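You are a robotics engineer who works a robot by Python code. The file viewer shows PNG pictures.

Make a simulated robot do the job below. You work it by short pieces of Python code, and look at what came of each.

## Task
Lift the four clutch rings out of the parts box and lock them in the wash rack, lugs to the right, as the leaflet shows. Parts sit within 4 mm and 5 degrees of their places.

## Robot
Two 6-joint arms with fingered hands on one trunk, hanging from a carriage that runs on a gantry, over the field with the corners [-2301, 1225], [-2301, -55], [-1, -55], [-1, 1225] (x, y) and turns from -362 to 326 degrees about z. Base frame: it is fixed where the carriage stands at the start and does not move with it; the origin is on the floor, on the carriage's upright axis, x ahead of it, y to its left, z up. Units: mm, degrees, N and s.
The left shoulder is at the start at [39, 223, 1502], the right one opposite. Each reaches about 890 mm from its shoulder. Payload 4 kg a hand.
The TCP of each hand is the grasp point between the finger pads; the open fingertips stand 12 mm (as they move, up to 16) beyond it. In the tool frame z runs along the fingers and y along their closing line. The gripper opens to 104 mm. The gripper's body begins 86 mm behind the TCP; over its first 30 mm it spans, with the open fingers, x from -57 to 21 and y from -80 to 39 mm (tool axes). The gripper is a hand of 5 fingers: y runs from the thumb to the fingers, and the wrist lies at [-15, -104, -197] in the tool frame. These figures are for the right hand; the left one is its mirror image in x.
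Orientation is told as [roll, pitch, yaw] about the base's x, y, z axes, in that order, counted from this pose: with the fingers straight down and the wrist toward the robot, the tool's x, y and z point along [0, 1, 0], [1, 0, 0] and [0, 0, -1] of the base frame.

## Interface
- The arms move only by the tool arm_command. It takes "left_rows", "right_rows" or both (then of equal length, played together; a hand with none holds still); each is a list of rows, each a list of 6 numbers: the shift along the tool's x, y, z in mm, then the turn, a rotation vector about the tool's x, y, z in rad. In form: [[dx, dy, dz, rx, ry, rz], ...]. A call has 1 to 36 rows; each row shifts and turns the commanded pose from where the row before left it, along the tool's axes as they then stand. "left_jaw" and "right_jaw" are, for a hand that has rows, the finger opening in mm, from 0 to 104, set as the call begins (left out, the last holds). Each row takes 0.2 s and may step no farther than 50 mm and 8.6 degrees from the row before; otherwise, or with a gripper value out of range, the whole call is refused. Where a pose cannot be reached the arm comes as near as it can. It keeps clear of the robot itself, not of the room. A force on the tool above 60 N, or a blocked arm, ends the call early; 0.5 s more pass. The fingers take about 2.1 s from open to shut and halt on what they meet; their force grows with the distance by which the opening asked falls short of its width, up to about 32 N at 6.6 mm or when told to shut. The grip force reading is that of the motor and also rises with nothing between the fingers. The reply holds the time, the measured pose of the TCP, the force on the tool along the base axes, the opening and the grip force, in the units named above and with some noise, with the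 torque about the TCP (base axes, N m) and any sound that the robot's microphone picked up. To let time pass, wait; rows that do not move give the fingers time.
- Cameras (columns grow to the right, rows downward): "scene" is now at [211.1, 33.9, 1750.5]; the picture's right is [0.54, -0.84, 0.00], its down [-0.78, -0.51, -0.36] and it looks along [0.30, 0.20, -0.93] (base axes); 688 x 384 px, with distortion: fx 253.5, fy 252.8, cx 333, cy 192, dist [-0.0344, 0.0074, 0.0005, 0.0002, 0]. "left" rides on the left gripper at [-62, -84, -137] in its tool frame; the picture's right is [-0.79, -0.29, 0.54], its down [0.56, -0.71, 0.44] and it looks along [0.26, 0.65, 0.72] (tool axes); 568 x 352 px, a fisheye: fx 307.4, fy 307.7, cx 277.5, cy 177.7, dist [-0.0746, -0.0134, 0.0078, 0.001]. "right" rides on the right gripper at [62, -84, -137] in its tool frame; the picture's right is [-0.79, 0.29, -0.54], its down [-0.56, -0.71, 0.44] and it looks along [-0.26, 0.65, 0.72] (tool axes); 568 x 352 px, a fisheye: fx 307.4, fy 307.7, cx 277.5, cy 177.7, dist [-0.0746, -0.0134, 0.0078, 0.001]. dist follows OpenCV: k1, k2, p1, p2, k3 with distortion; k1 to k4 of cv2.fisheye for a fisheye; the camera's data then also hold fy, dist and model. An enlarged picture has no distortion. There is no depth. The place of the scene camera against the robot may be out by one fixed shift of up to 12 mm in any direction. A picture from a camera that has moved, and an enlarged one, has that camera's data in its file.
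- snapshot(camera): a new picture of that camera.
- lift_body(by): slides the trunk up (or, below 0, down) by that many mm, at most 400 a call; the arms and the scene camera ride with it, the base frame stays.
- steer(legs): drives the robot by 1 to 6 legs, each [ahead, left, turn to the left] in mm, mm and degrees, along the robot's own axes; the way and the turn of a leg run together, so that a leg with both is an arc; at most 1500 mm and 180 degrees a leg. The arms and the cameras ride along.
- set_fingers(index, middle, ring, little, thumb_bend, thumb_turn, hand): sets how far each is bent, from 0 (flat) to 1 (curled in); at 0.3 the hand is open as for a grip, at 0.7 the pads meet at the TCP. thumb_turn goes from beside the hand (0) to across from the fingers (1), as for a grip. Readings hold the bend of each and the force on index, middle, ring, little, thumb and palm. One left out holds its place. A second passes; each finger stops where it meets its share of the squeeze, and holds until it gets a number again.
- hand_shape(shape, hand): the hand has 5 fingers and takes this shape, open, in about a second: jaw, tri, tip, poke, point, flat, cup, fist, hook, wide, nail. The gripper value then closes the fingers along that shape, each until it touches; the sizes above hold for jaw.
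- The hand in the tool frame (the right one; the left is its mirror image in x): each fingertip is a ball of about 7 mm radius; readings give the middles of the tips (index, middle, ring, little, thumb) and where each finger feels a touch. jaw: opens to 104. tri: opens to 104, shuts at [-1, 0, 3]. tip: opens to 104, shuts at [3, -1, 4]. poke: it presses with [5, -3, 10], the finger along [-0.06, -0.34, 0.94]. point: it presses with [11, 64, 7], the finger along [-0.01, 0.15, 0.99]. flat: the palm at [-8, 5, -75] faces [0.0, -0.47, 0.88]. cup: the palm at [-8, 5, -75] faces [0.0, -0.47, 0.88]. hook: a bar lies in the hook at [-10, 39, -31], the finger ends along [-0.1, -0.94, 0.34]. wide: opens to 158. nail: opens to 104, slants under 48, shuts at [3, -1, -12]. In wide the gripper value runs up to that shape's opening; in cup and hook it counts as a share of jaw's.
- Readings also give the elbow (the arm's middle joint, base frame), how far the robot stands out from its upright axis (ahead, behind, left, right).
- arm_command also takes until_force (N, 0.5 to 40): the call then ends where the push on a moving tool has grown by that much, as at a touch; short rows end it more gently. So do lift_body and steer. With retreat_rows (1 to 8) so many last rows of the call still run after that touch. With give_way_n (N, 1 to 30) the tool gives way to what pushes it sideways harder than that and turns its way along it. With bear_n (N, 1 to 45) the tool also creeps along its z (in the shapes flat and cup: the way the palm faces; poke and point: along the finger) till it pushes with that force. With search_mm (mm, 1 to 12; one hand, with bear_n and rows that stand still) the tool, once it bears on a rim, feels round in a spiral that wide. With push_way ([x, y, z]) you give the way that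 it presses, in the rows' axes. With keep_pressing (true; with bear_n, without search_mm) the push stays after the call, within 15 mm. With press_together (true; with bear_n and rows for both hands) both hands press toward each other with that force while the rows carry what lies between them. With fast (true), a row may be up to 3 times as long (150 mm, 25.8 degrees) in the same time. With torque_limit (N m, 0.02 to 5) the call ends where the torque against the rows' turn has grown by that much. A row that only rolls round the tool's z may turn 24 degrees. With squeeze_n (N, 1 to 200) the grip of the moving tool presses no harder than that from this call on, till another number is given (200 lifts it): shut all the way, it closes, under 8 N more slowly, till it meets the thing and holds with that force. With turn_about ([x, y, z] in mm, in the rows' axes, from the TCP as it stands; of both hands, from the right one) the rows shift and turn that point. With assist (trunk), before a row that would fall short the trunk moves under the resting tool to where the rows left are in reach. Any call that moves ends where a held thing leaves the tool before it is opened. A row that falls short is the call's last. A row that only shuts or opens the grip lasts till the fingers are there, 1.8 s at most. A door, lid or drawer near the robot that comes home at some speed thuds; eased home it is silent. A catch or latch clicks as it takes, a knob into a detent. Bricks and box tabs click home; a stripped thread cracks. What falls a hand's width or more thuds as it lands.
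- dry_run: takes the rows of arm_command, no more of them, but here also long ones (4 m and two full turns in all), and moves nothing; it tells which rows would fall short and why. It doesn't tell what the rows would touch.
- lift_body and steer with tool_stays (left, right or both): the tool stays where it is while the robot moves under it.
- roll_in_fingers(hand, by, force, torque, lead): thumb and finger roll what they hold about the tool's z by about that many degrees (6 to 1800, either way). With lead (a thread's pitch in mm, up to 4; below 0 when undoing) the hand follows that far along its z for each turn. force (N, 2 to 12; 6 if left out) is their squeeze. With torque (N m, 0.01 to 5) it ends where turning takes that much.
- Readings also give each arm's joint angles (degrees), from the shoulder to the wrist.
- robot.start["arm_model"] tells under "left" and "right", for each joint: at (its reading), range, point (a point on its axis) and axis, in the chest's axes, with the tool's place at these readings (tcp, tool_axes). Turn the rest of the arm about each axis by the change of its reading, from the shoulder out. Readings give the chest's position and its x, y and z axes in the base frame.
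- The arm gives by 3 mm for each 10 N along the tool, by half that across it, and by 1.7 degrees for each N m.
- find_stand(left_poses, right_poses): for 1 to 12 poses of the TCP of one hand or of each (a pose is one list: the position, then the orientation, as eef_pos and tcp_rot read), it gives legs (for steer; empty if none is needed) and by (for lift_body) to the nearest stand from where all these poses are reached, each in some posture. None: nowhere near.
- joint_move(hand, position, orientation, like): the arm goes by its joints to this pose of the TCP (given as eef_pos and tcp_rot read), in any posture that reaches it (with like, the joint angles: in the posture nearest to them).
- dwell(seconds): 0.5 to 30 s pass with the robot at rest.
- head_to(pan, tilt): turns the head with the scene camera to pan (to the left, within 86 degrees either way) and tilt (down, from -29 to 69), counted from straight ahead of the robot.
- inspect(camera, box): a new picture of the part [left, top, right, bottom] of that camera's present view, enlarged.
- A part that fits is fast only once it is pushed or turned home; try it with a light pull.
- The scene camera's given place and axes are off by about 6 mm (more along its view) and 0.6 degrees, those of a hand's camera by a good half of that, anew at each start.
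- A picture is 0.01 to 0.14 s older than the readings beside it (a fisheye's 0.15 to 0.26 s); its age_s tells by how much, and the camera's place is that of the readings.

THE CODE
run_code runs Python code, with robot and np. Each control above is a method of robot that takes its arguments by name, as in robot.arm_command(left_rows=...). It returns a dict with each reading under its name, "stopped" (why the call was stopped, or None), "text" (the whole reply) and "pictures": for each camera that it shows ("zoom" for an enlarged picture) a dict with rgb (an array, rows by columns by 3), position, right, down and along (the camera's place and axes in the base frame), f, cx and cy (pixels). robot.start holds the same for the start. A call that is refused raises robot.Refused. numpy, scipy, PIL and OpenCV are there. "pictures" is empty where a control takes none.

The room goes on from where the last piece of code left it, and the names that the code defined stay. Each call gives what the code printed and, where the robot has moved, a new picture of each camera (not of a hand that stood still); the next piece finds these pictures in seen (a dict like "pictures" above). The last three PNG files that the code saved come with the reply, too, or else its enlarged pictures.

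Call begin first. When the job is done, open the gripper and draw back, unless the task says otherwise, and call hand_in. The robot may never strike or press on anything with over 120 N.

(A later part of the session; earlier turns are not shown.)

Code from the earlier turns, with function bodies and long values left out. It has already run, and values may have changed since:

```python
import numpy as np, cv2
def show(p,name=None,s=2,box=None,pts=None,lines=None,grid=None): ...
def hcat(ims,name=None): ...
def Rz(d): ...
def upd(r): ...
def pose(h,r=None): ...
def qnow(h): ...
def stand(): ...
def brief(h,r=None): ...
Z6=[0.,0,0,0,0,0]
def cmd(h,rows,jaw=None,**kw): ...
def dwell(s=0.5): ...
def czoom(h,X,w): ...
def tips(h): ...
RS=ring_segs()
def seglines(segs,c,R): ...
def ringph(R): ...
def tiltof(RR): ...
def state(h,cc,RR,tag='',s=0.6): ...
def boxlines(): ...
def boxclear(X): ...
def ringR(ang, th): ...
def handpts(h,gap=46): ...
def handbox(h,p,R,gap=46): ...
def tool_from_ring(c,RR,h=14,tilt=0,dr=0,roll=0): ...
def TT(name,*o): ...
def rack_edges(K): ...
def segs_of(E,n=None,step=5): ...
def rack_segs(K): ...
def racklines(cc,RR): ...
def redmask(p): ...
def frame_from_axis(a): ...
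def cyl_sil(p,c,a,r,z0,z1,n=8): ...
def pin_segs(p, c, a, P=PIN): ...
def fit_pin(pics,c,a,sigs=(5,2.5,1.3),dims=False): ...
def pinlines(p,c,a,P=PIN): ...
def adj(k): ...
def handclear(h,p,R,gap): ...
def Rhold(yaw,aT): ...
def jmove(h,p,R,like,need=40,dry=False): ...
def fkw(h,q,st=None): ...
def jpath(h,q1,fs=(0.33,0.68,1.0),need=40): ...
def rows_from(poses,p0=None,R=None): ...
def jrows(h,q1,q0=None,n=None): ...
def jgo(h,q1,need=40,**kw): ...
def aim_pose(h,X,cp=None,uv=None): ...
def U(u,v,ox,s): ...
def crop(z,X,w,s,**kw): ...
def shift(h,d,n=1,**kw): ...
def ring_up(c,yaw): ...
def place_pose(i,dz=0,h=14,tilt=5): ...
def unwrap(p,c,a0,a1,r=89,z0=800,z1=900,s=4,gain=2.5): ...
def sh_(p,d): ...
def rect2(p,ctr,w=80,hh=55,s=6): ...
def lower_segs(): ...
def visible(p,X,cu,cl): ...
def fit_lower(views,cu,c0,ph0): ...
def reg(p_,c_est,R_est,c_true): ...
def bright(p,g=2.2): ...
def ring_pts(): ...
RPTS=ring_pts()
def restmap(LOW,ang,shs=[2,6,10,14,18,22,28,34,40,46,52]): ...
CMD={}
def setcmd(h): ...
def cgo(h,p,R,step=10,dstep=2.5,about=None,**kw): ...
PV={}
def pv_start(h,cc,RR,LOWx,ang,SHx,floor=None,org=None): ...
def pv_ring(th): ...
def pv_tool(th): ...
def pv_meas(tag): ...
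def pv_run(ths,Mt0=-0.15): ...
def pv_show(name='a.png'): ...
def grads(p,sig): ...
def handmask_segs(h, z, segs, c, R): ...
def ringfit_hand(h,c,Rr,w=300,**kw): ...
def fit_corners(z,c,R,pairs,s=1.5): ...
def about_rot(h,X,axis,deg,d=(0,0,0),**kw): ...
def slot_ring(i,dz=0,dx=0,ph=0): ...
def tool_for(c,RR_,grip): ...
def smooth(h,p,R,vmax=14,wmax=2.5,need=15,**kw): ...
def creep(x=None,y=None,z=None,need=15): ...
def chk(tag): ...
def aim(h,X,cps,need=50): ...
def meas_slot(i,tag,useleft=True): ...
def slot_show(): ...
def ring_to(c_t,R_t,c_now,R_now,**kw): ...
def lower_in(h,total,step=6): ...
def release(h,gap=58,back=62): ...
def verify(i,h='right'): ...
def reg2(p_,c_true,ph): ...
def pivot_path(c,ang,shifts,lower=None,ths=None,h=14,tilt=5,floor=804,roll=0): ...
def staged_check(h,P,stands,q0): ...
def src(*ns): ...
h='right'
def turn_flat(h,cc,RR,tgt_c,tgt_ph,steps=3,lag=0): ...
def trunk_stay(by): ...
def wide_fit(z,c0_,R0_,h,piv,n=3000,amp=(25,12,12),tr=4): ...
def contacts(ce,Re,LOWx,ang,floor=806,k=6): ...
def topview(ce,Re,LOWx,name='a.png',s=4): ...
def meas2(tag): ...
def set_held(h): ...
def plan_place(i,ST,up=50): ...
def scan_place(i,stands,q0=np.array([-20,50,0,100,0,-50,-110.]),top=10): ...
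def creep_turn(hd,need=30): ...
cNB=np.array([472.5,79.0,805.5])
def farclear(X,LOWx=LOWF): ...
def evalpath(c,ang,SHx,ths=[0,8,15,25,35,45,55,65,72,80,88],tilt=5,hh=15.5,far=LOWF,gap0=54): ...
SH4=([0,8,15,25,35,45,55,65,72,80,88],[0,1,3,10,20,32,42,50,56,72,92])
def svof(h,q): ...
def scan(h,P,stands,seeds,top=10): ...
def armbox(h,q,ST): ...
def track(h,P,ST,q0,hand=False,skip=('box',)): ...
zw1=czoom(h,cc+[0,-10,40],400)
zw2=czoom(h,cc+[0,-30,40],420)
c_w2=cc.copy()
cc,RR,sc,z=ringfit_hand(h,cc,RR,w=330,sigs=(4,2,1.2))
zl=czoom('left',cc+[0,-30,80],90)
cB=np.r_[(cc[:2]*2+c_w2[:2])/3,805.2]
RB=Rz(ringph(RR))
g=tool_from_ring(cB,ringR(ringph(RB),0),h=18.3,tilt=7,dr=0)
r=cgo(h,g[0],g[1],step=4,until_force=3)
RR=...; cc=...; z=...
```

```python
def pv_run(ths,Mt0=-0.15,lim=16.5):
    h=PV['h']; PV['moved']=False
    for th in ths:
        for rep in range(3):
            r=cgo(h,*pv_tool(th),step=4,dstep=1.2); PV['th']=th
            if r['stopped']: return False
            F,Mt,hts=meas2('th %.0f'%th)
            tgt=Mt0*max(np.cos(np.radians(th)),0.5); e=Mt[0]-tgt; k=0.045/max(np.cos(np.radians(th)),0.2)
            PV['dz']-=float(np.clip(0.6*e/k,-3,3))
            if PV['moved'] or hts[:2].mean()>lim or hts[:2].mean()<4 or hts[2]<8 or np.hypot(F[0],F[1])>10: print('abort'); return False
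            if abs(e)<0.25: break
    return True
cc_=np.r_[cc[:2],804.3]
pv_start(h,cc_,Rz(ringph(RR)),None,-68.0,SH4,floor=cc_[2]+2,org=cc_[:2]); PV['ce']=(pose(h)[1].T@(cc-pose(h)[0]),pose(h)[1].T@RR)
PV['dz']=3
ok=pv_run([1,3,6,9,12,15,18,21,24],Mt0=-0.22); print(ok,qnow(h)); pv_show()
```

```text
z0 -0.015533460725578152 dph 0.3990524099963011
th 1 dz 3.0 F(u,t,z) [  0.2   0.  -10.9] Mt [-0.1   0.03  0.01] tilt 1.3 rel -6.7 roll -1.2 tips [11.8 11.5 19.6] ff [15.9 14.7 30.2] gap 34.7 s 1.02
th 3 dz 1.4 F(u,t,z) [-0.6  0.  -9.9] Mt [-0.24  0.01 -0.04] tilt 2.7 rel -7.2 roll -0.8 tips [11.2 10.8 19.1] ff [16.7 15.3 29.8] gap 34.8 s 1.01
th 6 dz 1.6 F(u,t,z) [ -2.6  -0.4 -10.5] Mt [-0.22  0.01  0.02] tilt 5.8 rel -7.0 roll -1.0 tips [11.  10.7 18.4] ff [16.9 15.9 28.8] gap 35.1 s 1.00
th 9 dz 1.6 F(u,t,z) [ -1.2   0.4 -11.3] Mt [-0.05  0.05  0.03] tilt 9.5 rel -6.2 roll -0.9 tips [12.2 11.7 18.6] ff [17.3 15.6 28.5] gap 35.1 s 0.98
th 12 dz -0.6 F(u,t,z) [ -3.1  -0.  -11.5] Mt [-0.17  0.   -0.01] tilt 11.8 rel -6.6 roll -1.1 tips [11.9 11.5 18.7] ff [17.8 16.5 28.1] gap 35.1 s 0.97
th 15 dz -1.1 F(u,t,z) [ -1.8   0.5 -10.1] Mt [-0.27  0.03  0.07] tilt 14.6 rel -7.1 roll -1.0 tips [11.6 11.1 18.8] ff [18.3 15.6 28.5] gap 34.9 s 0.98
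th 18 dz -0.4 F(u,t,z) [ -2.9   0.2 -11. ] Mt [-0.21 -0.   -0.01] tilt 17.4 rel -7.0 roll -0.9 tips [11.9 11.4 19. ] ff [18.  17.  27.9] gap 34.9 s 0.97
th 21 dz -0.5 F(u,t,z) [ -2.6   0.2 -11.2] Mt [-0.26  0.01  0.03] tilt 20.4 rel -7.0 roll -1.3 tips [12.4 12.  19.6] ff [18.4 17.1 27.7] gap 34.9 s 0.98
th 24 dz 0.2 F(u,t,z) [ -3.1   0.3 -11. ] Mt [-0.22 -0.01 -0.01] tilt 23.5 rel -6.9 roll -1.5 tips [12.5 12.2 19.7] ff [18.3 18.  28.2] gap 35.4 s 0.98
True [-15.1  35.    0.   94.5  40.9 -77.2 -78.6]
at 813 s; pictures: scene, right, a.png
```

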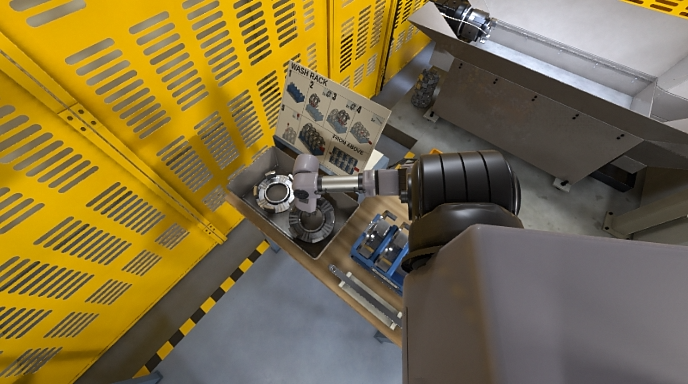

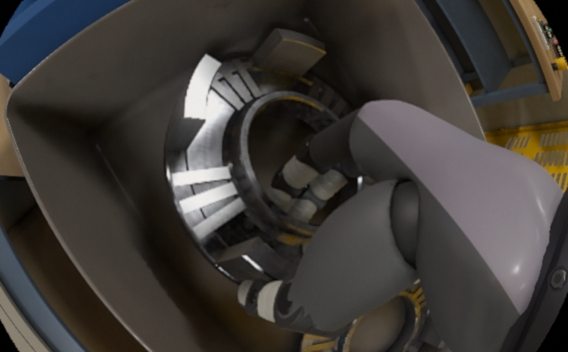

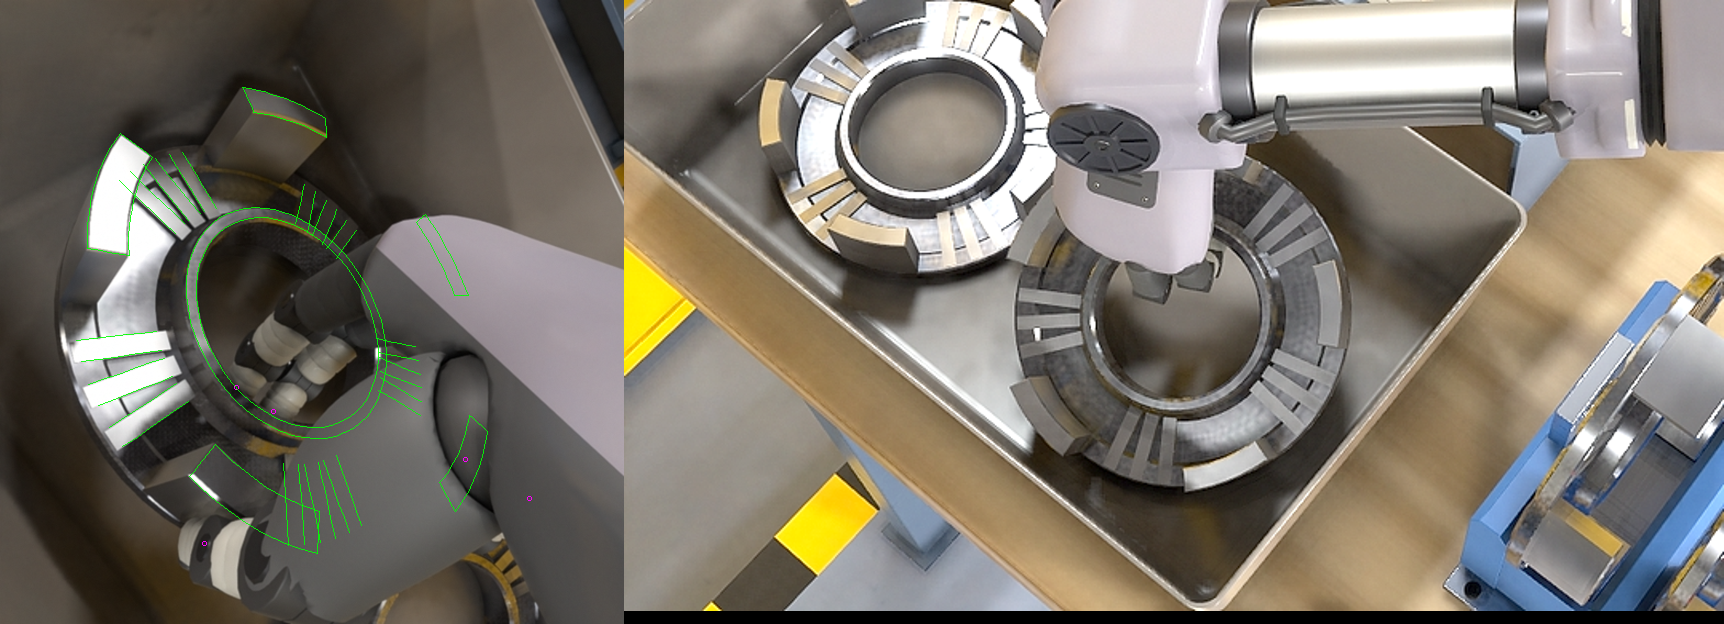

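```python
ok=pv_run([27,30,33,36,39,42,45,48,51,54,57],Mt0=-0.3); print(ok,qnow(h)); pv_show()
ce,Re=PV['w']; print('box',boxclear(RPTS@Re.T+ce).min(),handbox(h,*pose(h),38))
```

```text
th 27 dz 0.5 F(u,t,z) [ -1.2  -0.2 -10.8] Mt [-0.21  0.02 -0.04] tilt 26.5 rel -6.8 roll -1.3 tips [12.9 12.5 20. ] ff [18.2 18.4 29.2] gap 35.7 s 0.99
th 30 dz -0.2 F(u,t,z) [ -2.8   0.9 -11.6] Mt [-0.25  0.03  0.01] tilt 29.3 rel -6.9 roll -1.8 tips [12.8 12.6 20.1] ff [19.2 18.8 28.8] gap 35.1 s 0.98
th 33 dz -0.3 F(u,t,z) [ -1.9   0.8 -10.4] Mt [-0.28  0.01  0.03] tilt 32.3 rel -7.2 roll -1.8 tips [12.7 12.4 20.2] ff [19.3 19.1 29.1] gap 35.1 s 0.97
th 36 dz 0.1 F(u,t,z) [ -2.5  -0.2 -10.8] Mt [-0.32  0.03 -0.04] tilt 35.3 rel -7.3 roll -2.0 tips [12.7 12.5 20.4] ff [19.1 19.2 28. ] gap 35.2 s 0.95
th 39 dz 0.9 F(u,t,z) [ -1.1  -0.1 -10.8] Mt [-0.21  0.03 -0.02] tilt 38.7 rel -6.9 roll -1.9 tips [13.1 12.9 20.5] ff [18.8 18.3 27.6] gap 35.5 s 0.94
th 42 dz 0.6 F(u,t,z) [ -2.7  -0.9 -11. ] Mt [-0.33 -0.01 -0.05] tilt 40.8 rel -7.7 roll -1.9 tips [13.2 13.  21.3] ff [18.8 19.7 27.5] gap 35.5 s 0.94
th 45 dz 1.7 F(u,t,z) [ -2.3  -0.  -11.4] Mt [-0.23 -0.02  0.04] tilt 44.9 rel -6.7 roll -1.0 tips [11.4 10.9 18.5] ff [19.7 19.4 27.5] gap 35.2 s 0.92
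th 48 dz 1.8 F(u,t,z) [ -1.8   0.4 -12.2] Mt [-0.18  0.    0.05] tilt 47.8 rel -6.7 roll -1.0 tips [11.7 11.2 18.7] ff [19.8 19.3 27.2] gap 35.2 s 0.91
th 51 dz 1.6 F(u,t,z) [ -2.5   0.1 -12.2] Mt [-0.22  0.01  0.03] tilt 50.4 rel -6.9 roll -0.9 tips [11.2 10.7 18.4] ff [20.1 19.7 27.2] gap 35.2 s 0.90
th 54 dz 1.9 F(u,t,z) [ -1.7   0.  -11.1] Mt [-0.2   0.    0.03] tilt 53.8 rel -6.9 roll -1.2 tips [12.  11.6 19.3] ff [19.4 19.2 27.3] gap 35.2 s 0.89
th 57 dz 2.1 F(u,t,z) [ -2.2  -0.3 -12.3] Mt [-0.22  0.03 -0.01] tilt 56.6 rel -6.8 roll -1.3 tips [12.  11.8 19.4] ff [19.8 20.2 26.4] gap 35.4 s 0.88
True [ -9.9  10.2   0.   98.2 -15.7 -93.4 -78.9]
box 21.316522615013696 56.512438373596936
at 829 s; pictures: scene, right, a.png
```

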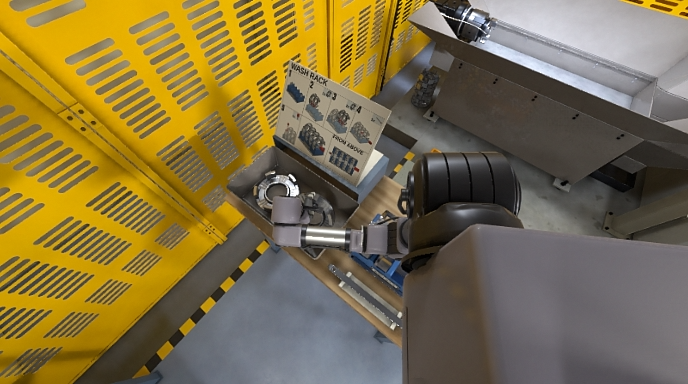

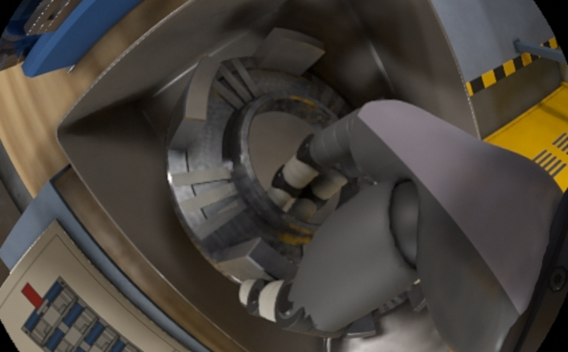

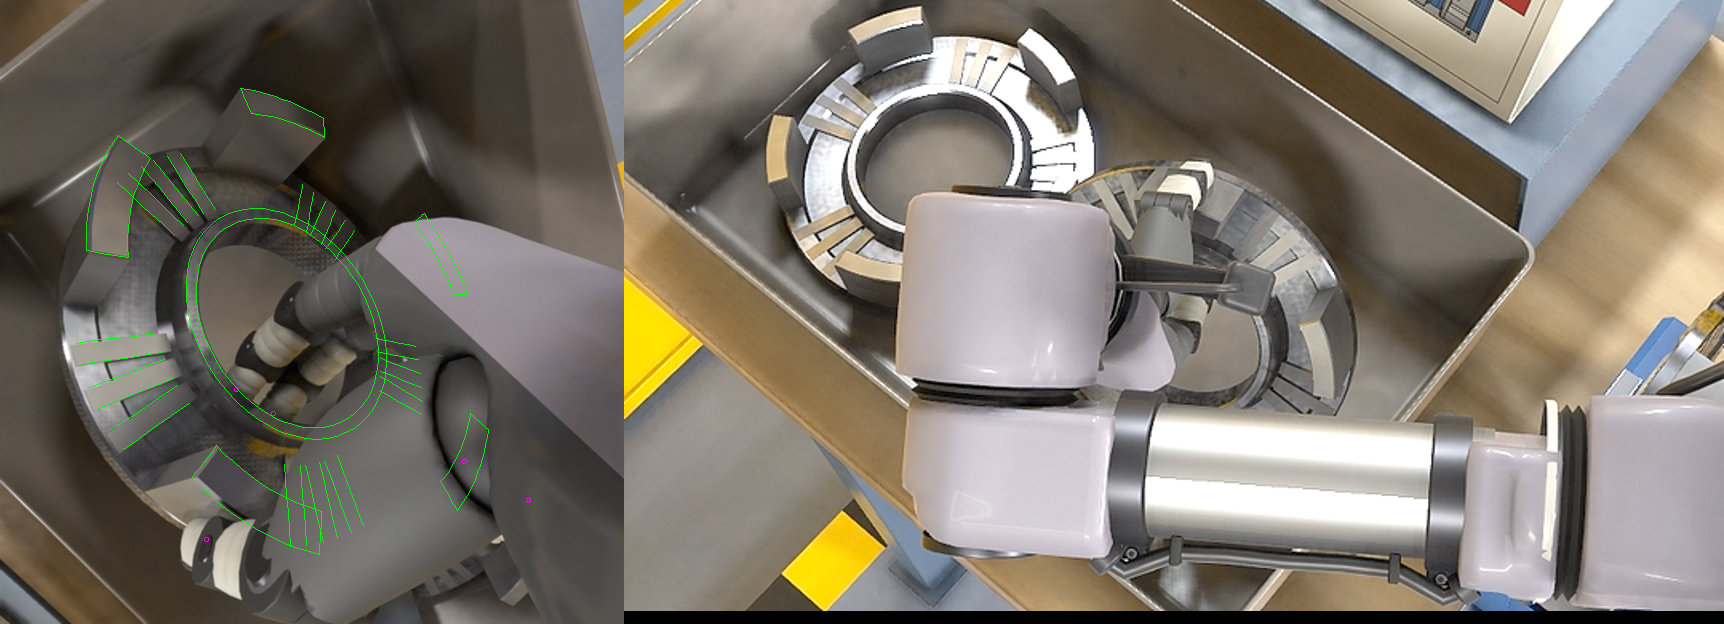

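```python
ok=pv_run([60,63,66,69,72,74,76,78,80,82,84],Mt0=-0.3); print(ok,qnow(h)); pv_show()
ce,Re=PV['w']; print('box',boxclear(RPTS@Re.T+ce).min(),handbox(h,*pose(h),38))
```

```text
th 60 dz 2.5 F(u,t,z) [-0.2 -0.2 -9.5] Mt [-0.12 -0.01 -0.02] tilt 61.2 rel -5.7 roll -1.2 tips [10.4 10.5 17.1] ff [18.8 18.5 27.9] gap 35.4 s 0.85
th 63 dz 2.4 F(u,t,z) [ 0.3  0.2 -8.7] Mt [-0.15 -0.01 -0.05] tilt 64.4 rel -5.3 roll -1.1 tips [10.9 11.  17.2] ff [18.5 18.6 27.8] gap 35.5 s 0.85
th 66 dz 2.3 F(u,t,z) [ -0.8   0.1 -10.3] Mt [-0.2   0.01 -0.  ] tilt 67.3 rel -5.6 roll -1.1 tips [10.7 10.8 17.3] ff [18.9 18.9 26.2] gap 35.9 s 0.87
th 69 dz 2.6 F(u,t,z) [ -2.2   0.4 -12.4] Mt [-0.26  0.03  0.05] tilt 68.8 rel -6.6 roll -1.6 tips [12.6 12.8 20.1] ff [20.7 20.  26.2] gap 35.9 s 0.89
th 72 dz 3.1 F(u,t,z) [ -1.2   0.5 -12.4] Mt [-0.11 -0.03  0.05] tilt 73.0 rel -5.9 roll -1.0 tips [14.  13.  19.8] ff [20.5 19.7 26.4] gap 35.9 s 0.90
th 74 dz 2.9 F(u,t,z) [ -1.9   0.1 -13.7] Mt [-0.19 -0.01  0.03] tilt 74.5 rel -6.1 roll -1.7 tips [13.9 13.1 20. ] ff [21.4 20.4 26. ] gap 35.9 s 0.89
th 76 dz 3.1 F(u,t,z) [ -2.2   0.5 -13.2] Mt [-0.25 -0.01 -0.01] tilt 76.5 rel -6.1 roll -1.6 tips [13.3 12.5 19.4] ff [21.3 20.4 26.1] gap 35.9 s 0.88
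th 78 dz 3.4 F(u,t,z) [ -0.6   0.5 -15.4] Mt [-0.14  0.01  0.06] tilt 79.8 rel -5.1 roll -1.7 tips [13.3 12.8 18.4] ff [21.5 20.9 25.2] gap 36.6 s 0.87
th 80 dz 3.4 F(u,t,z) [ -1.   -0.5 -16.5] Mt [-0.1   0.01 -0.06] tilt 81.5 rel -5.2 roll -1.7 tips [12.2 13.1 18.7] ff [21.6 22.1 24.7] gap 36.6 s 0.88
th 82 dz 3.3 F(u,t,z) [ -1.2  -0.2 -15.6] Mt [-0.15  0.07 -0.02] tilt 83.9 rel -4.9 roll -1.9 tips [12.5 13.5 19.4] ff [21.8 21.8 25.9] gap 37.3 s 0.88
th 84 dz 3.3 F(u,t,z) [ -0.5  -0.4 -16.8] Mt [-0.16  0.02 -0.05] tilt 85.9 rel -4.8 roll -1.9 tips [12.7 13.7 19.5] ff [22.1 22.4 25.5] gap 37.8 s 0.88
True [ -5.4  -2.9   0.   79.1 -55.6 -88.6 -70.7]
box 24.283566470313588 22.34433557339456
at 845 s; pictures: scene, right, a.png
```

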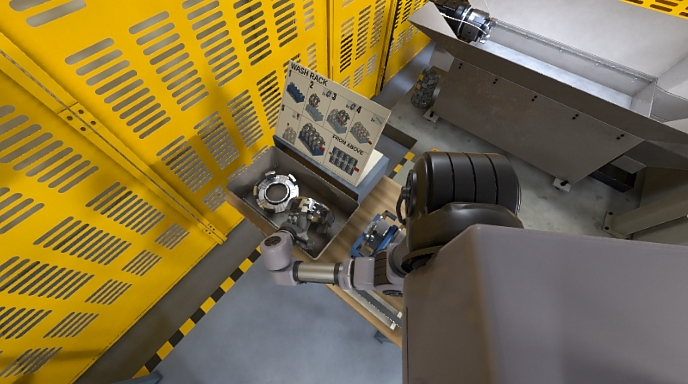

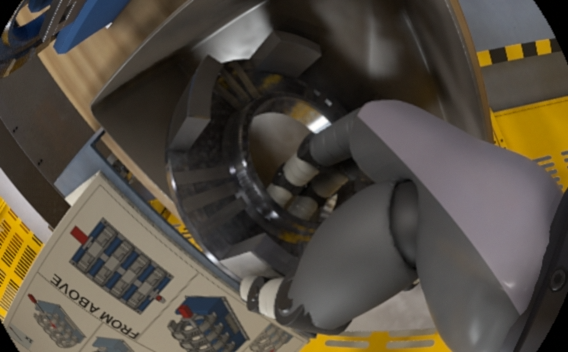

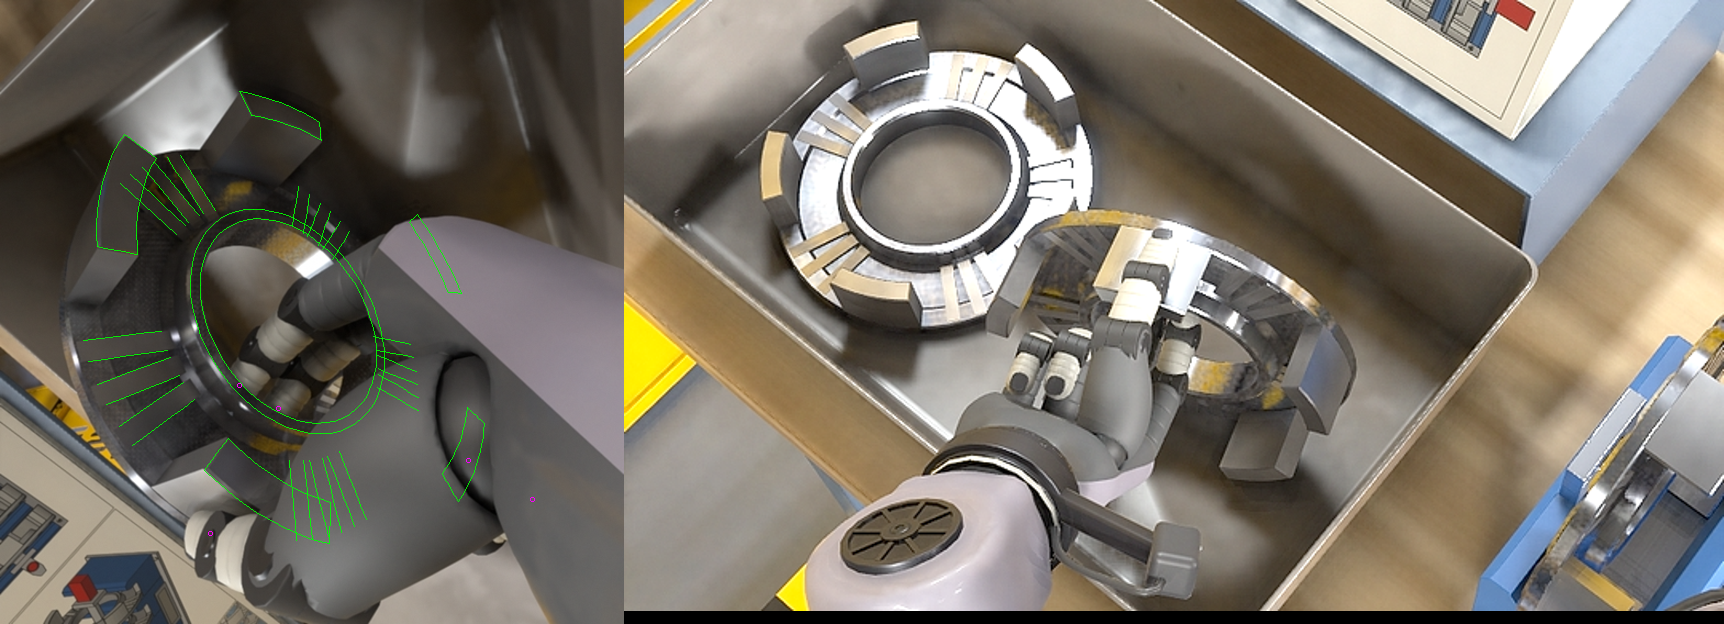

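```python
def lift_off(h):
    PV['moved']=False
    for k in range(6):
        r=cgo(h,CMD[h][0]+[0,0,2],CMD[h][1],step=1)
        F,Mt,hts=meas2('up %d'%k)
        if r['stopped'] or hts[:2].mean()>18: raise RuntimeError('halt')
        if F[2]<-18.7 and k>=2: break
    r=cgo(h,CMD[h][0]+[0,0,15],CMD[h][1],step=2); F,Mt,hts=meas2('up 15')
    r=cgo(h,CMD[h][0]+[0,0,30],CMD[h][1],step=4); F,Mt,hts=meas2('up 45'); set_held(h)
lift_off(h)
r=upd(robot.lift_body(by=float(1600-stand()[3]),until_force=20)); print(r['stopped'],stand()); setcmd(h); chk('raised')
print(PV['w'][0],pose(h)[0],qnow(h))
scan_place(2,[(x,y,hd,z) for x in [-630,-670,-710] for y in [100,140,180] for hd in [35,40,45] for z in [1400,1440]],top=8)
plan_place(2,(-670,130,40,1430),up=60)
```

```text
up 0 dz 3.3 F(u,t,z) [ -0.5   0.  -17.5] Mt [-0.17 -0.01 -0.01] tilt 87.7 rel -3.0 roll -2.6 tips [14.2 13.3 19.3] ff [22.4 22.7 24.9] gap 38.8 s 0.88
up 1 dz 3.3 F(u,t,z) [ -0.2  -0.1 -19.8] Mt [-0.11 -0.02  0.02] tilt 88.3 rel -2.5 roll -2.6 tips [13.8 13.4 18.2] ff [23.4 23.3 24.6] gap 39.5 s 0.88
up 2 dz 3.3 F(u,t,z) [ -0.2  -0.2 -19.6] Mt [-0.13  0.01  0.01] tilt 88.4 rel -2.4 roll -2.7 tips [13.6 13.2 17.9] ff [23.4 23.3 24.4] gap 39.5 s 0.89
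up 15 dz 3.3 F(u,t,z) [ -0.2   0.2 -19.6] Mt [-0.13  0.01  0.03] tilt 88.7 rel -2.1 roll -2.7 tips [13.1 12.7 17.1] ff [23.3 23.3 24.5] gap 39.6 s 0.87
up 45 dz 3.3 F(u,t,z) [  0.3   0.1 -19.6] Mt [-0.15  0.04  0.02] tilt 88.7 rel -2.1 roll -2.5 tips [13.1 12.7 17.6] ff [23.4 23.4 24.5] gap 39.6 s 0.90
None (-3.1, 300.3, np.float64(31.830468187234228), 1595.7)
raised dz 3.3 F(u,t,z) [ -0.2   0.5 -19.8] Mt [-0.14 -0.01  0.06] tilt 89.3 rel -1.5 roll -2.7 tips [12.7 12.3 16.6] ff [23.  23.1 24.4] gap 40.4 s 0.85
[ 475.41   69.14 1064.18] [ 471.    85.9 1135.3] [ -6.6  -3.4   0.   90.7 -56.3 -94.4 -79.2]
(67, (-670, 100, 35, 1400), array([   9.,   23.,    0.,   99.,   -7.,  -62., -139.]), {'mm': 34, 'cl': 70, 'sv': 67})
(66, (-670, 140, 35, 1400), array([   4.,   32.,    0.,  101.,   -2.,  -60., -135.]), {'mm': 33, 'cl': 70, 'sv': 67})
(66, (-710, 100, 45, 1400), array([  -4.,   45.,    0.,   98.,    0.,  -57., -118.]), {'mm': 35, 'cl': 70, 'sv': 66})
(65, (-710, 100, 40, 1400), array([   7.,   34.,    0.,   95.,   -2.,  -59., -132.]), {'mm': 38, 'cl': 70, 'sv': 65})
(64, (-670, 100, 40, 1400), array([   0.,   34.,    0.,  103.,   -4.,  -62., -128.]), {'mm': 32, 'cl': 70, 'sv': 69})
(64, (-670, 180, 35, 1400), array([  -3.,   41.,    0.,  103.,    3.,  -56., -128.]), {'mm': 32, 'cl': 70, 'sv': 67})
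(64, (-710, 140, 40, 1400), array([   1.,   42.,    0.,   96.,    2.,  -55., -126.]), {'mm': 37, 'cl': 70, 'sv': 64})
(63, (-710, 140, 35, 1400), array([  11.,   31.,    0.,   93.,    0.,  -57., -139.]), {'mm': 33, 'cl': 70, 'sv': 63})
up {'q': array([  -6.1,   -3.7,    0. ,  100.9,  -57.7, -100.3,  -88.2]), 'mm': 15, 'cl': 88, 'sv': 117}
right translate [117, 87, 42, 35, 36, 66, 112, 138, 190] turn [190, 184, 179, 175, 172, 170] arc [117, 89, 44, 35, 35, 58, 109, 127, 170]
left translate [411, 425, 439, 454, 469, 485, 501, 517, 534] turn [534, 531, 529, 527, 526, 524] arc [411, 423, 436, 450, 464, 478, 493, 509, 524]
tool after drive [-169.94  -14.74 1195.22]
to hover [ 103.54    4.64 1255.9 ] {'q': array([  -5. ,   37.4,    0. ,  100.2,   -4.3,  -54.8, -122.8]), 'mm': 19, 'cl': 104, 'sv': 87}
seat {'q': array([  -2.1,   27. ,    0. ,   79.5,  -16.6,  -36.6, -120.3]), 'mm': 48, 'cl': 70, 'sv': 59}
back {'q': array([ -18. ,   31. ,    0. ,  108.4,  -16.5,  -53.2, -115.5]), 'mm': 36, 'cl': 76, 'sv': 60}
at 862 s; pictures: scene, right, left, 1468_zoom.png, 1472_zoom.png, 1476_zoom.png
```

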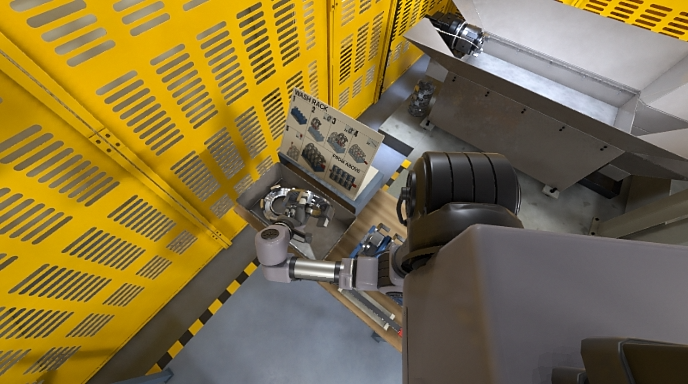

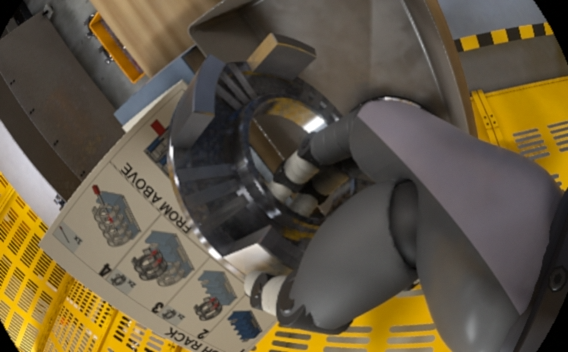

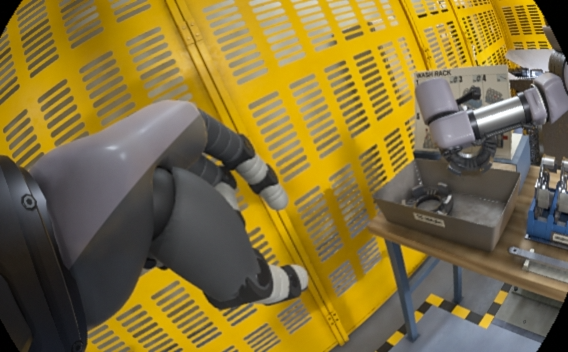

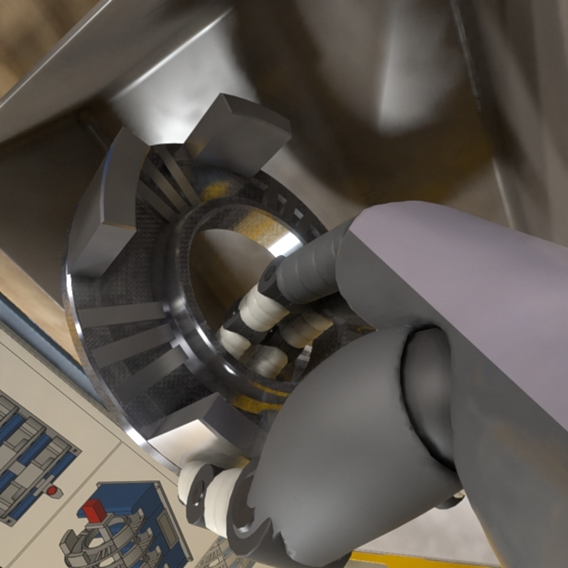

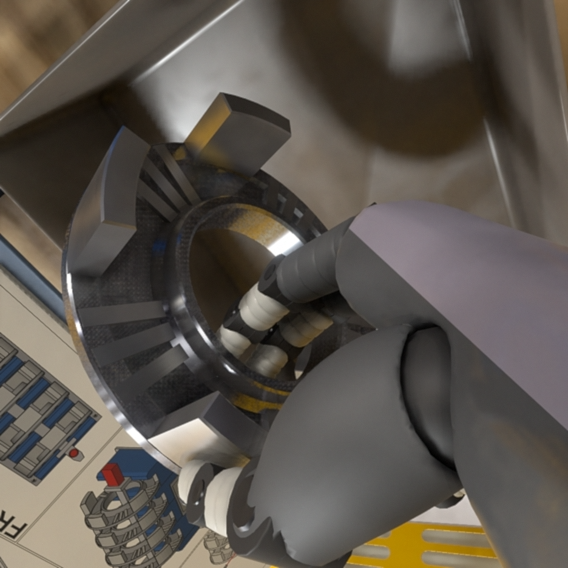

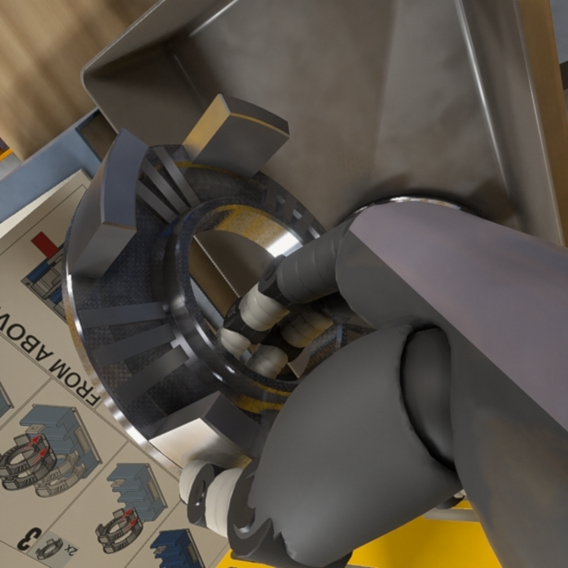

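```python
STP=(-680,130,37,1410)
smooth(h,CMD[h][0]+[0,0,65],CMD[h][1],vmax=8); chk('up')
creep(x=-480,y=200); creep_turn(STP[2]); chk('mid')
s=stand(); p_,R_=tool_for(*slot_ring(2,dz=125+s[3]-STP[3]),PV['ce']); p_=p_+[s[0]-STP[0],s[1]-STP[1],0]; print(p_)
smooth(h,p_,R_,need=30); chk('arm')
creep(x=STP[0],y=STP[1]); chk('there')
```

```text
path {'q': array([  -6.1,   -3.8,    0. ,  101.9,  -57.8, -100.7,  -89.2]), 'mm': 14, 'cl': 80, 'sv': 116}
up dz 3.3 F(u,t,z) [ -0.2  -0.  -19.9] Mt [-0.11  0.01  0.02] tilt 89.4 rel -1.3 roll -2.5 tips [13.2 12.8 17. ] ff [23.  23.1 24.3] gap 40.4 s 0.84
drive clearance 42
creep None [-480.6   201.     31.78 1594.1 ] 875.4
turn clear 102
None (-480.5, 201.1, np.float64(37.00053702232826), 1594.1) 876.7
mid dz 3.3 F(u,t,z) [ -0.1   0.2 -19.8] Mt [-0.12  0.03  0.04] tilt 89.5 rel -1.2 roll -2.5 tips [13.4 13.  17. ] ff [23.2 23.  24.2] gap 40.4 s 0.88
[ 302.54   75.13 1287.89]
path {'q': array([   3.6,   33.8,    0. ,  100.7,   -1.1,  -60.4, -132.6]), 'mm': 18, 'cl': 77, 'sv': 89}
arm dz 3.3 F(u,t,z) [ -0.1  -0.3 -19.3] Mt [-0.15 -0.02 -0.  ] tilt 90.6 rel -0.7 roll -2.9 tips [12.9 12.7 16.2] ff [22.6 23.3 24.1] gap 40.4 s 0.89
drive clearance 127
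creep None [-681.2   130.     36.97 1595.3 ] 892.5
there dz 3.3 F(u,t,z) [  0.1   0.4 -19.4] Mt [-0.15 -0.01 -0.02] tilt 90.6 rel -0.7 roll -2.5 tips [13.3 12.9 16.4] ff [22.7 23.3 24.2] gap 40.4 s 0.88
at 893 s; pictures: scene, right, left, 1486_zoom.png, 1491_zoom.png, 1495_zoom.png
```

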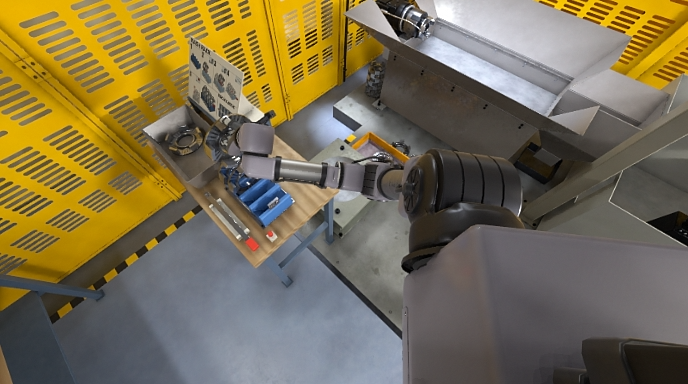

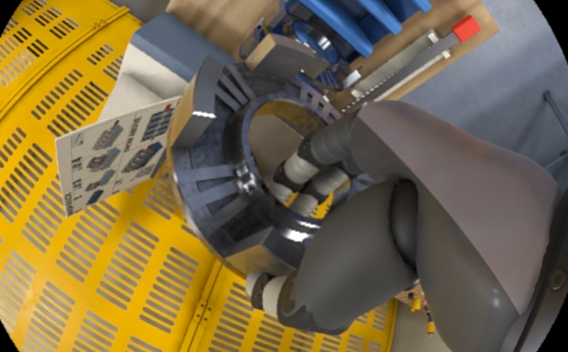

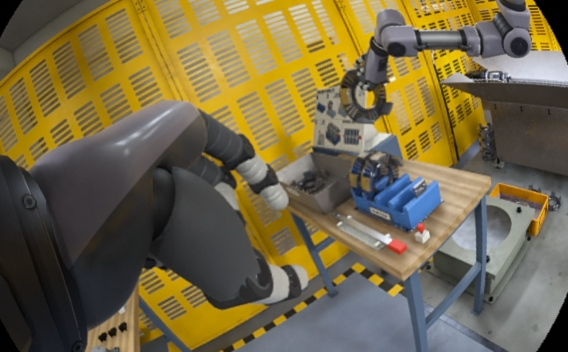

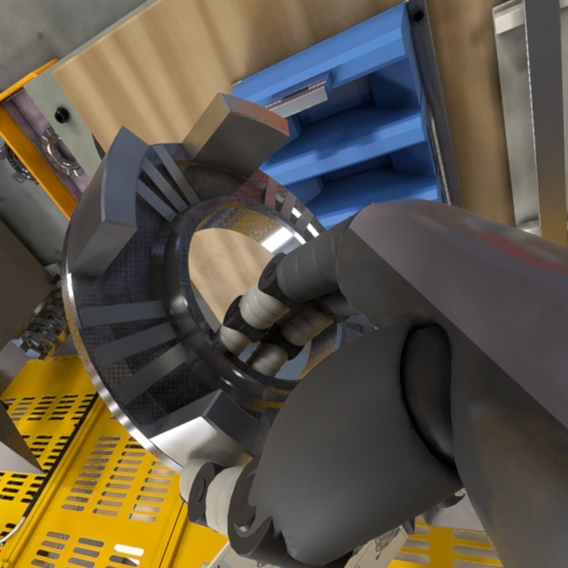

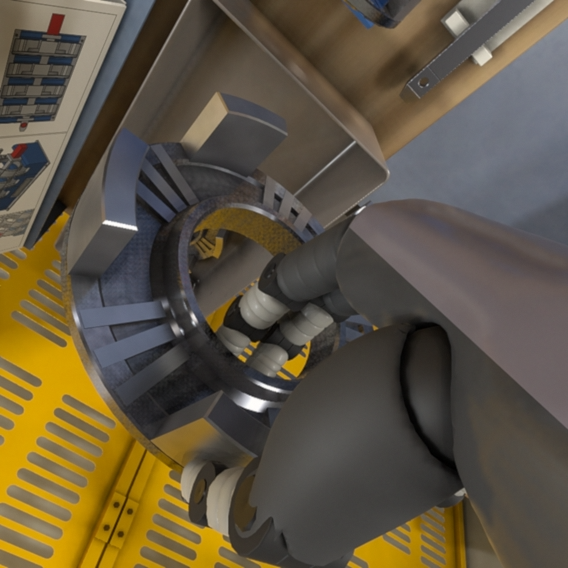

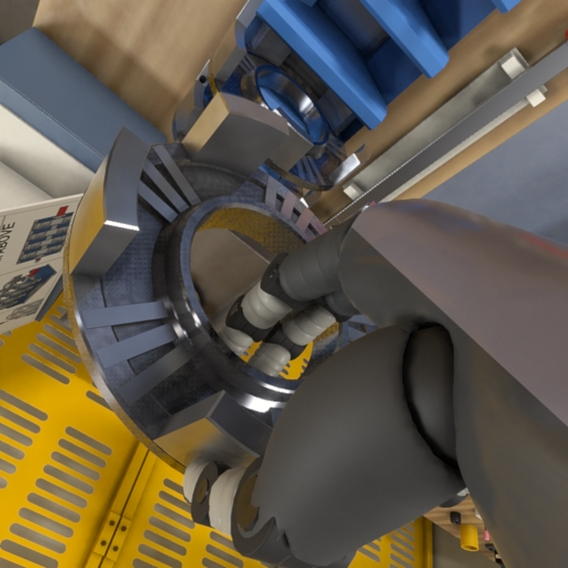

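```python
creep(z=STP[3],need=12); 
F,Mt,c2,R2=meas_slot(2,'hover')
ring_to(*slot_ring(2,dz=78,dx=0.3),c2,R2)
F,Mt,c2,R2=meas_slot(2,'78'); slot_show()
```

```text
drive clearance 21
creep None [-681.2   130.6    36.97 1411.3 ] 905.1
hover dz 3.3 F(u,t,z) [ -0.1  -0.3 -19.8] Mt [-0.18  0.02 -0.07] tilt 90.4 rel -0.8 roll -2.9 tips [13.2 12.9 16.5] ff [22.8 23.1 24.2] gap 40.5 s 0.87
   rack seen off [-0.2 -1.2  0.4] ring-slot own [  0.3   1.9 123.1] both [  2.9   2.7 120.1] rot [-1.   0.5  0. ] bottom x 2.2
path {'q': array([   1.4,   30.8,    0. ,   95. ,   -5.1,  -52.3, -130.5]), 'mm': 40, 'cl': 8, 'sv': 85}
78 dz 3.3 F(u,t,z) [ -0.1   0.1 -19.5] Mt [-0.17  0.01 -0.03] tilt 90.8 rel -0.7 roll -2.8 tips [13.2 13.  16.5] ff [22.7 23.3 24.2] gap 40.5 s 0.92
   rack seen off [ 0.2 -2.   0.3] ring-slot own [-2.6 -1.1 80.2] both [-0.5 -0.6 77.6] rot [-0.2  0.3 -0.1] bottom x -0.9
at 908 s; pictures: scene, right, left, a.png
```

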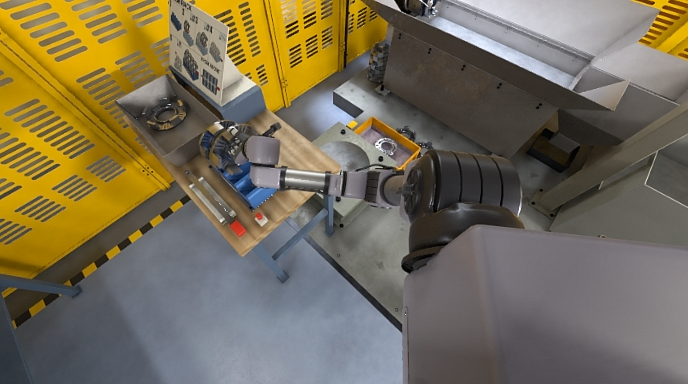

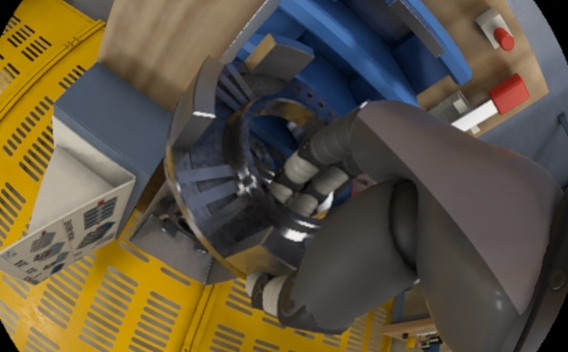

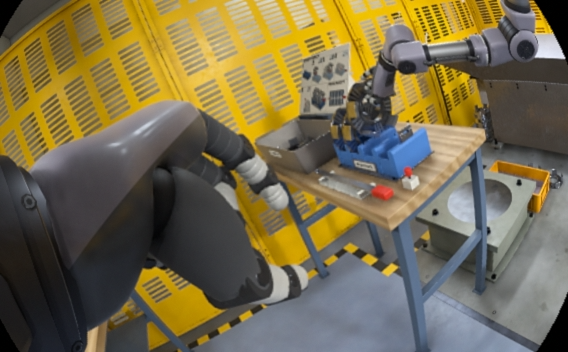

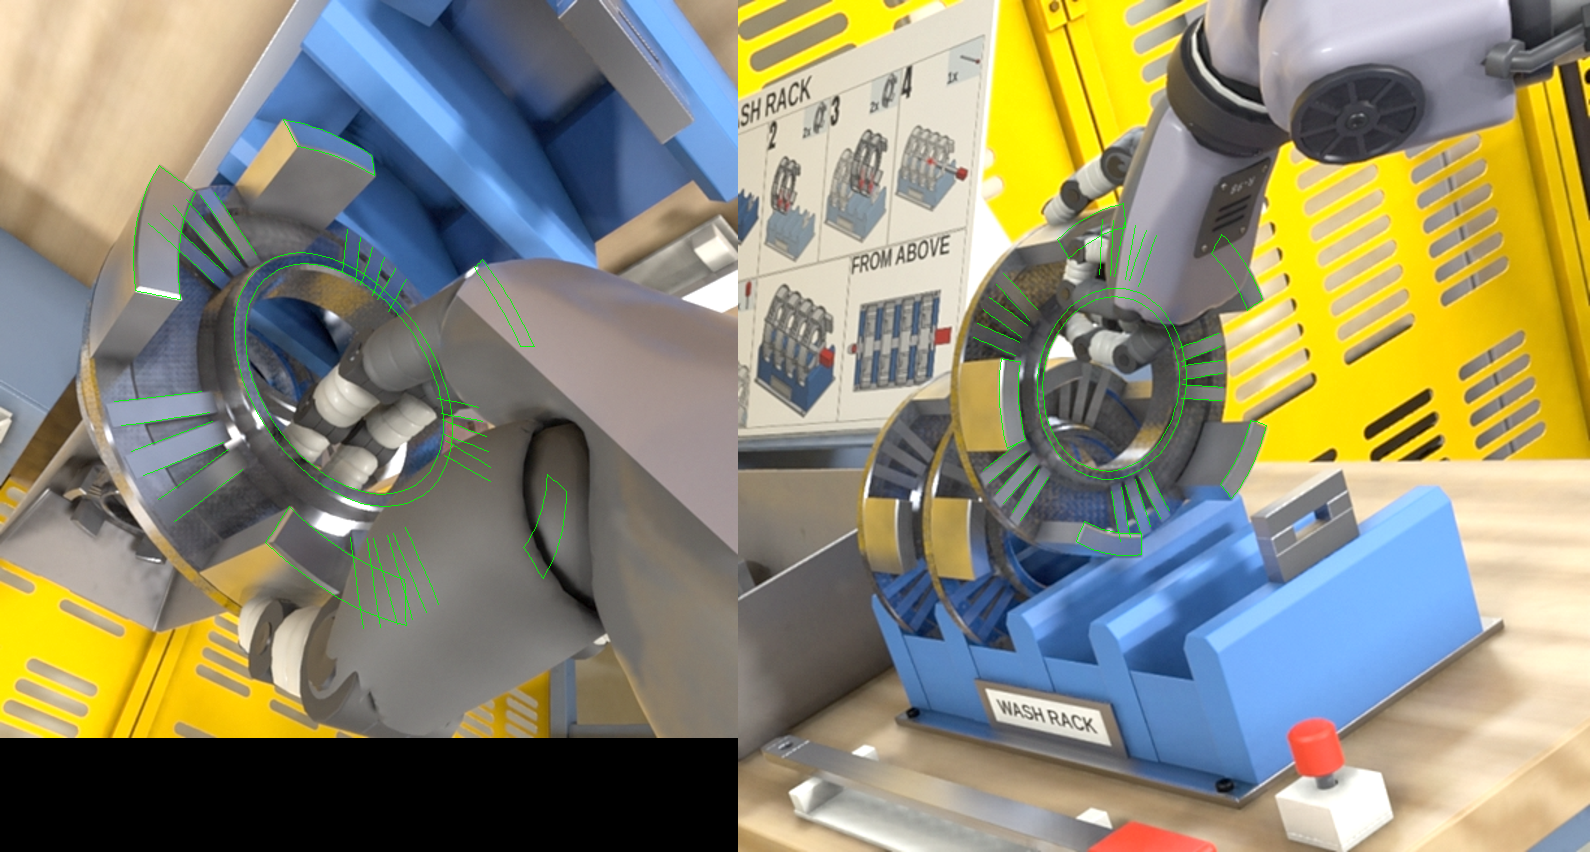

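```python
cgo(h,CMD[h][0]+[1.2,0.5,0],CMD[h][1])
d=lower_in(h,40); F,Mt,c2,R2=meas_slot(2,'half')
if F[2]<-17:
    d=lower_in(h,50); F,Mt,c2,R2=meas_slot(2,'down')
t,R=pose(h); S,rr=handpts(h,37); X=S@R.T+t+PV['off']; print(np.c_[X,X[:,2]-rr][12:].round(0))
zl=czoom('left',[50,6,935],70)
hl=[np.array([[x,6.2-40,923],[x,6.2+40,923]]) for x in [-5,64]]+[np.array([[-10,y,923],[100,y,923]]) for y in [16]]
show(bright(zl,1.3),s=2,lines=hl,pts=list(X[12:]-PV['off'])).save('a.png')
```

```text
down 6 z 1053.2 F [ -0.1   0.4 -19.9] Mt [-0.15  0.01 -0.01] ff [22.6 23.4 24.1]
down 12 z 1048.1 F [ -0.4  -0.2 -19.6] Mt [-0.17 -0.03 -0.06] ff [22.6 23.4 24.2]
down 18 z 1041.2 F [  0.3  -0.  -19.7] Mt [-0.18 -0.03 -0.06] ff [22.7 23.4 24.2]
down 24 z 1035.9 F [ -0.3  -0.1 -19.7] Mt [-0.19  0.01 -0.07] ff [22.7 23.4 24.2]
down 30 z 1029.6 F [  0.2   0.1 -19.7] Mt [-0.16  0.01 -0.06] ff [22.6 23.4 24.1]
down 36 z 1023.2 F [ -0.   -0.2 -19.9] Mt [-0.17 -0.01 -0.04] ff [22.6 23.5 24.1]
down 42 z 1016.6 F [  0.3  -0.  -19.8] Mt [-0.16  0.02 -0.06] ff [22.7 23.5 24.1]
half dz 3.3 F(u,t,z) [  0.   -0.3 -19.3] Mt [-0.2   0.02 -0.05] tilt 90.9 rel -0.6 roll -3.0 tips [13.2 13.  16.4] ff [22.6 23.4 24.1] gap 40.5 s 0.87
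   rack seen off [ 1.2 -0.8  0.2] ring-slot own [-1.6 -1.2 38.6] both [ 0.5 -0.5 35.6] rot [-0.2  0.1 -0.1] bottom x 0.4
down 6 z 1010.5 F [  0.3  -0.4 -19.5] Mt [-0.18  0.03  0.03] ff [22.7 23.4 24.3]
down 12 z 1005.5 F [  0.2  -0.2 -19.5] Mt [-0.18  0.01 -0.05] ff [22.6 23.4 24.2]
down 18 z 998.6 F [  0.1  -0.3 -19.7] Mt [-0.17  0.04 -0.04] ff [22.6 23.4 24.2]
down 24 z 993.4 F [  0.5   0.5 -19.6] Mt [-0.13  0.05 -0.08] ff [22.5 23.4 24.2]
down 30 z 987.1 F [  0.   -0.  -19.4] Mt [-0.2  -0.01 -0.05] ff [22.6 23.4 24.3]
down 36 z 981.0 F [ -0.2  -0.5 -18. ] Mt [-0.16  0.01 -0.07] ff [22.  22.9 24.8]
down 42 z 980.4 F [-0.9  0.1 -4.7] Mt [-0.1   0.   -0.03] ff [17.3 17.7 29.8]
down 44 z 978.5 F [-1.1 -0.6  0.6] Mt [-0.04  0.03 -0.03] ff [16.1 16.  31.8]
down dz 3.3 F(u,t,z) [-0.2 -0.8  1. ] Mt [-0.04 -0.02  0.01] tilt 90.3 rel -1.7 roll -2.5 tips [12.6 14.1 16.7] ff [16.1 16.1 31.9] gap 36.9 s 0.81
   rack seen off [0.8 0.2 0.4] ring-slot own [-0.9 -1.4  3.2] both [ 1.4 -0.8  0.9] rot [-0.4  0.9  0.1] bottom x 0.0
[[107.  -5. 952. 944.]
 [106.  14. 953. 945.]
 [ 67.  -6. 936. 926.]
 [ 66.  13. 937. 927.]
 [ 22. -10. 945. 933.]
 [ 19.  45. 956. 944.]
 [ 56.  46. 957. 947.]
 [ 65.  28. 950. 941.]]
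at 932 s; pictures: scene, right, a.png
```

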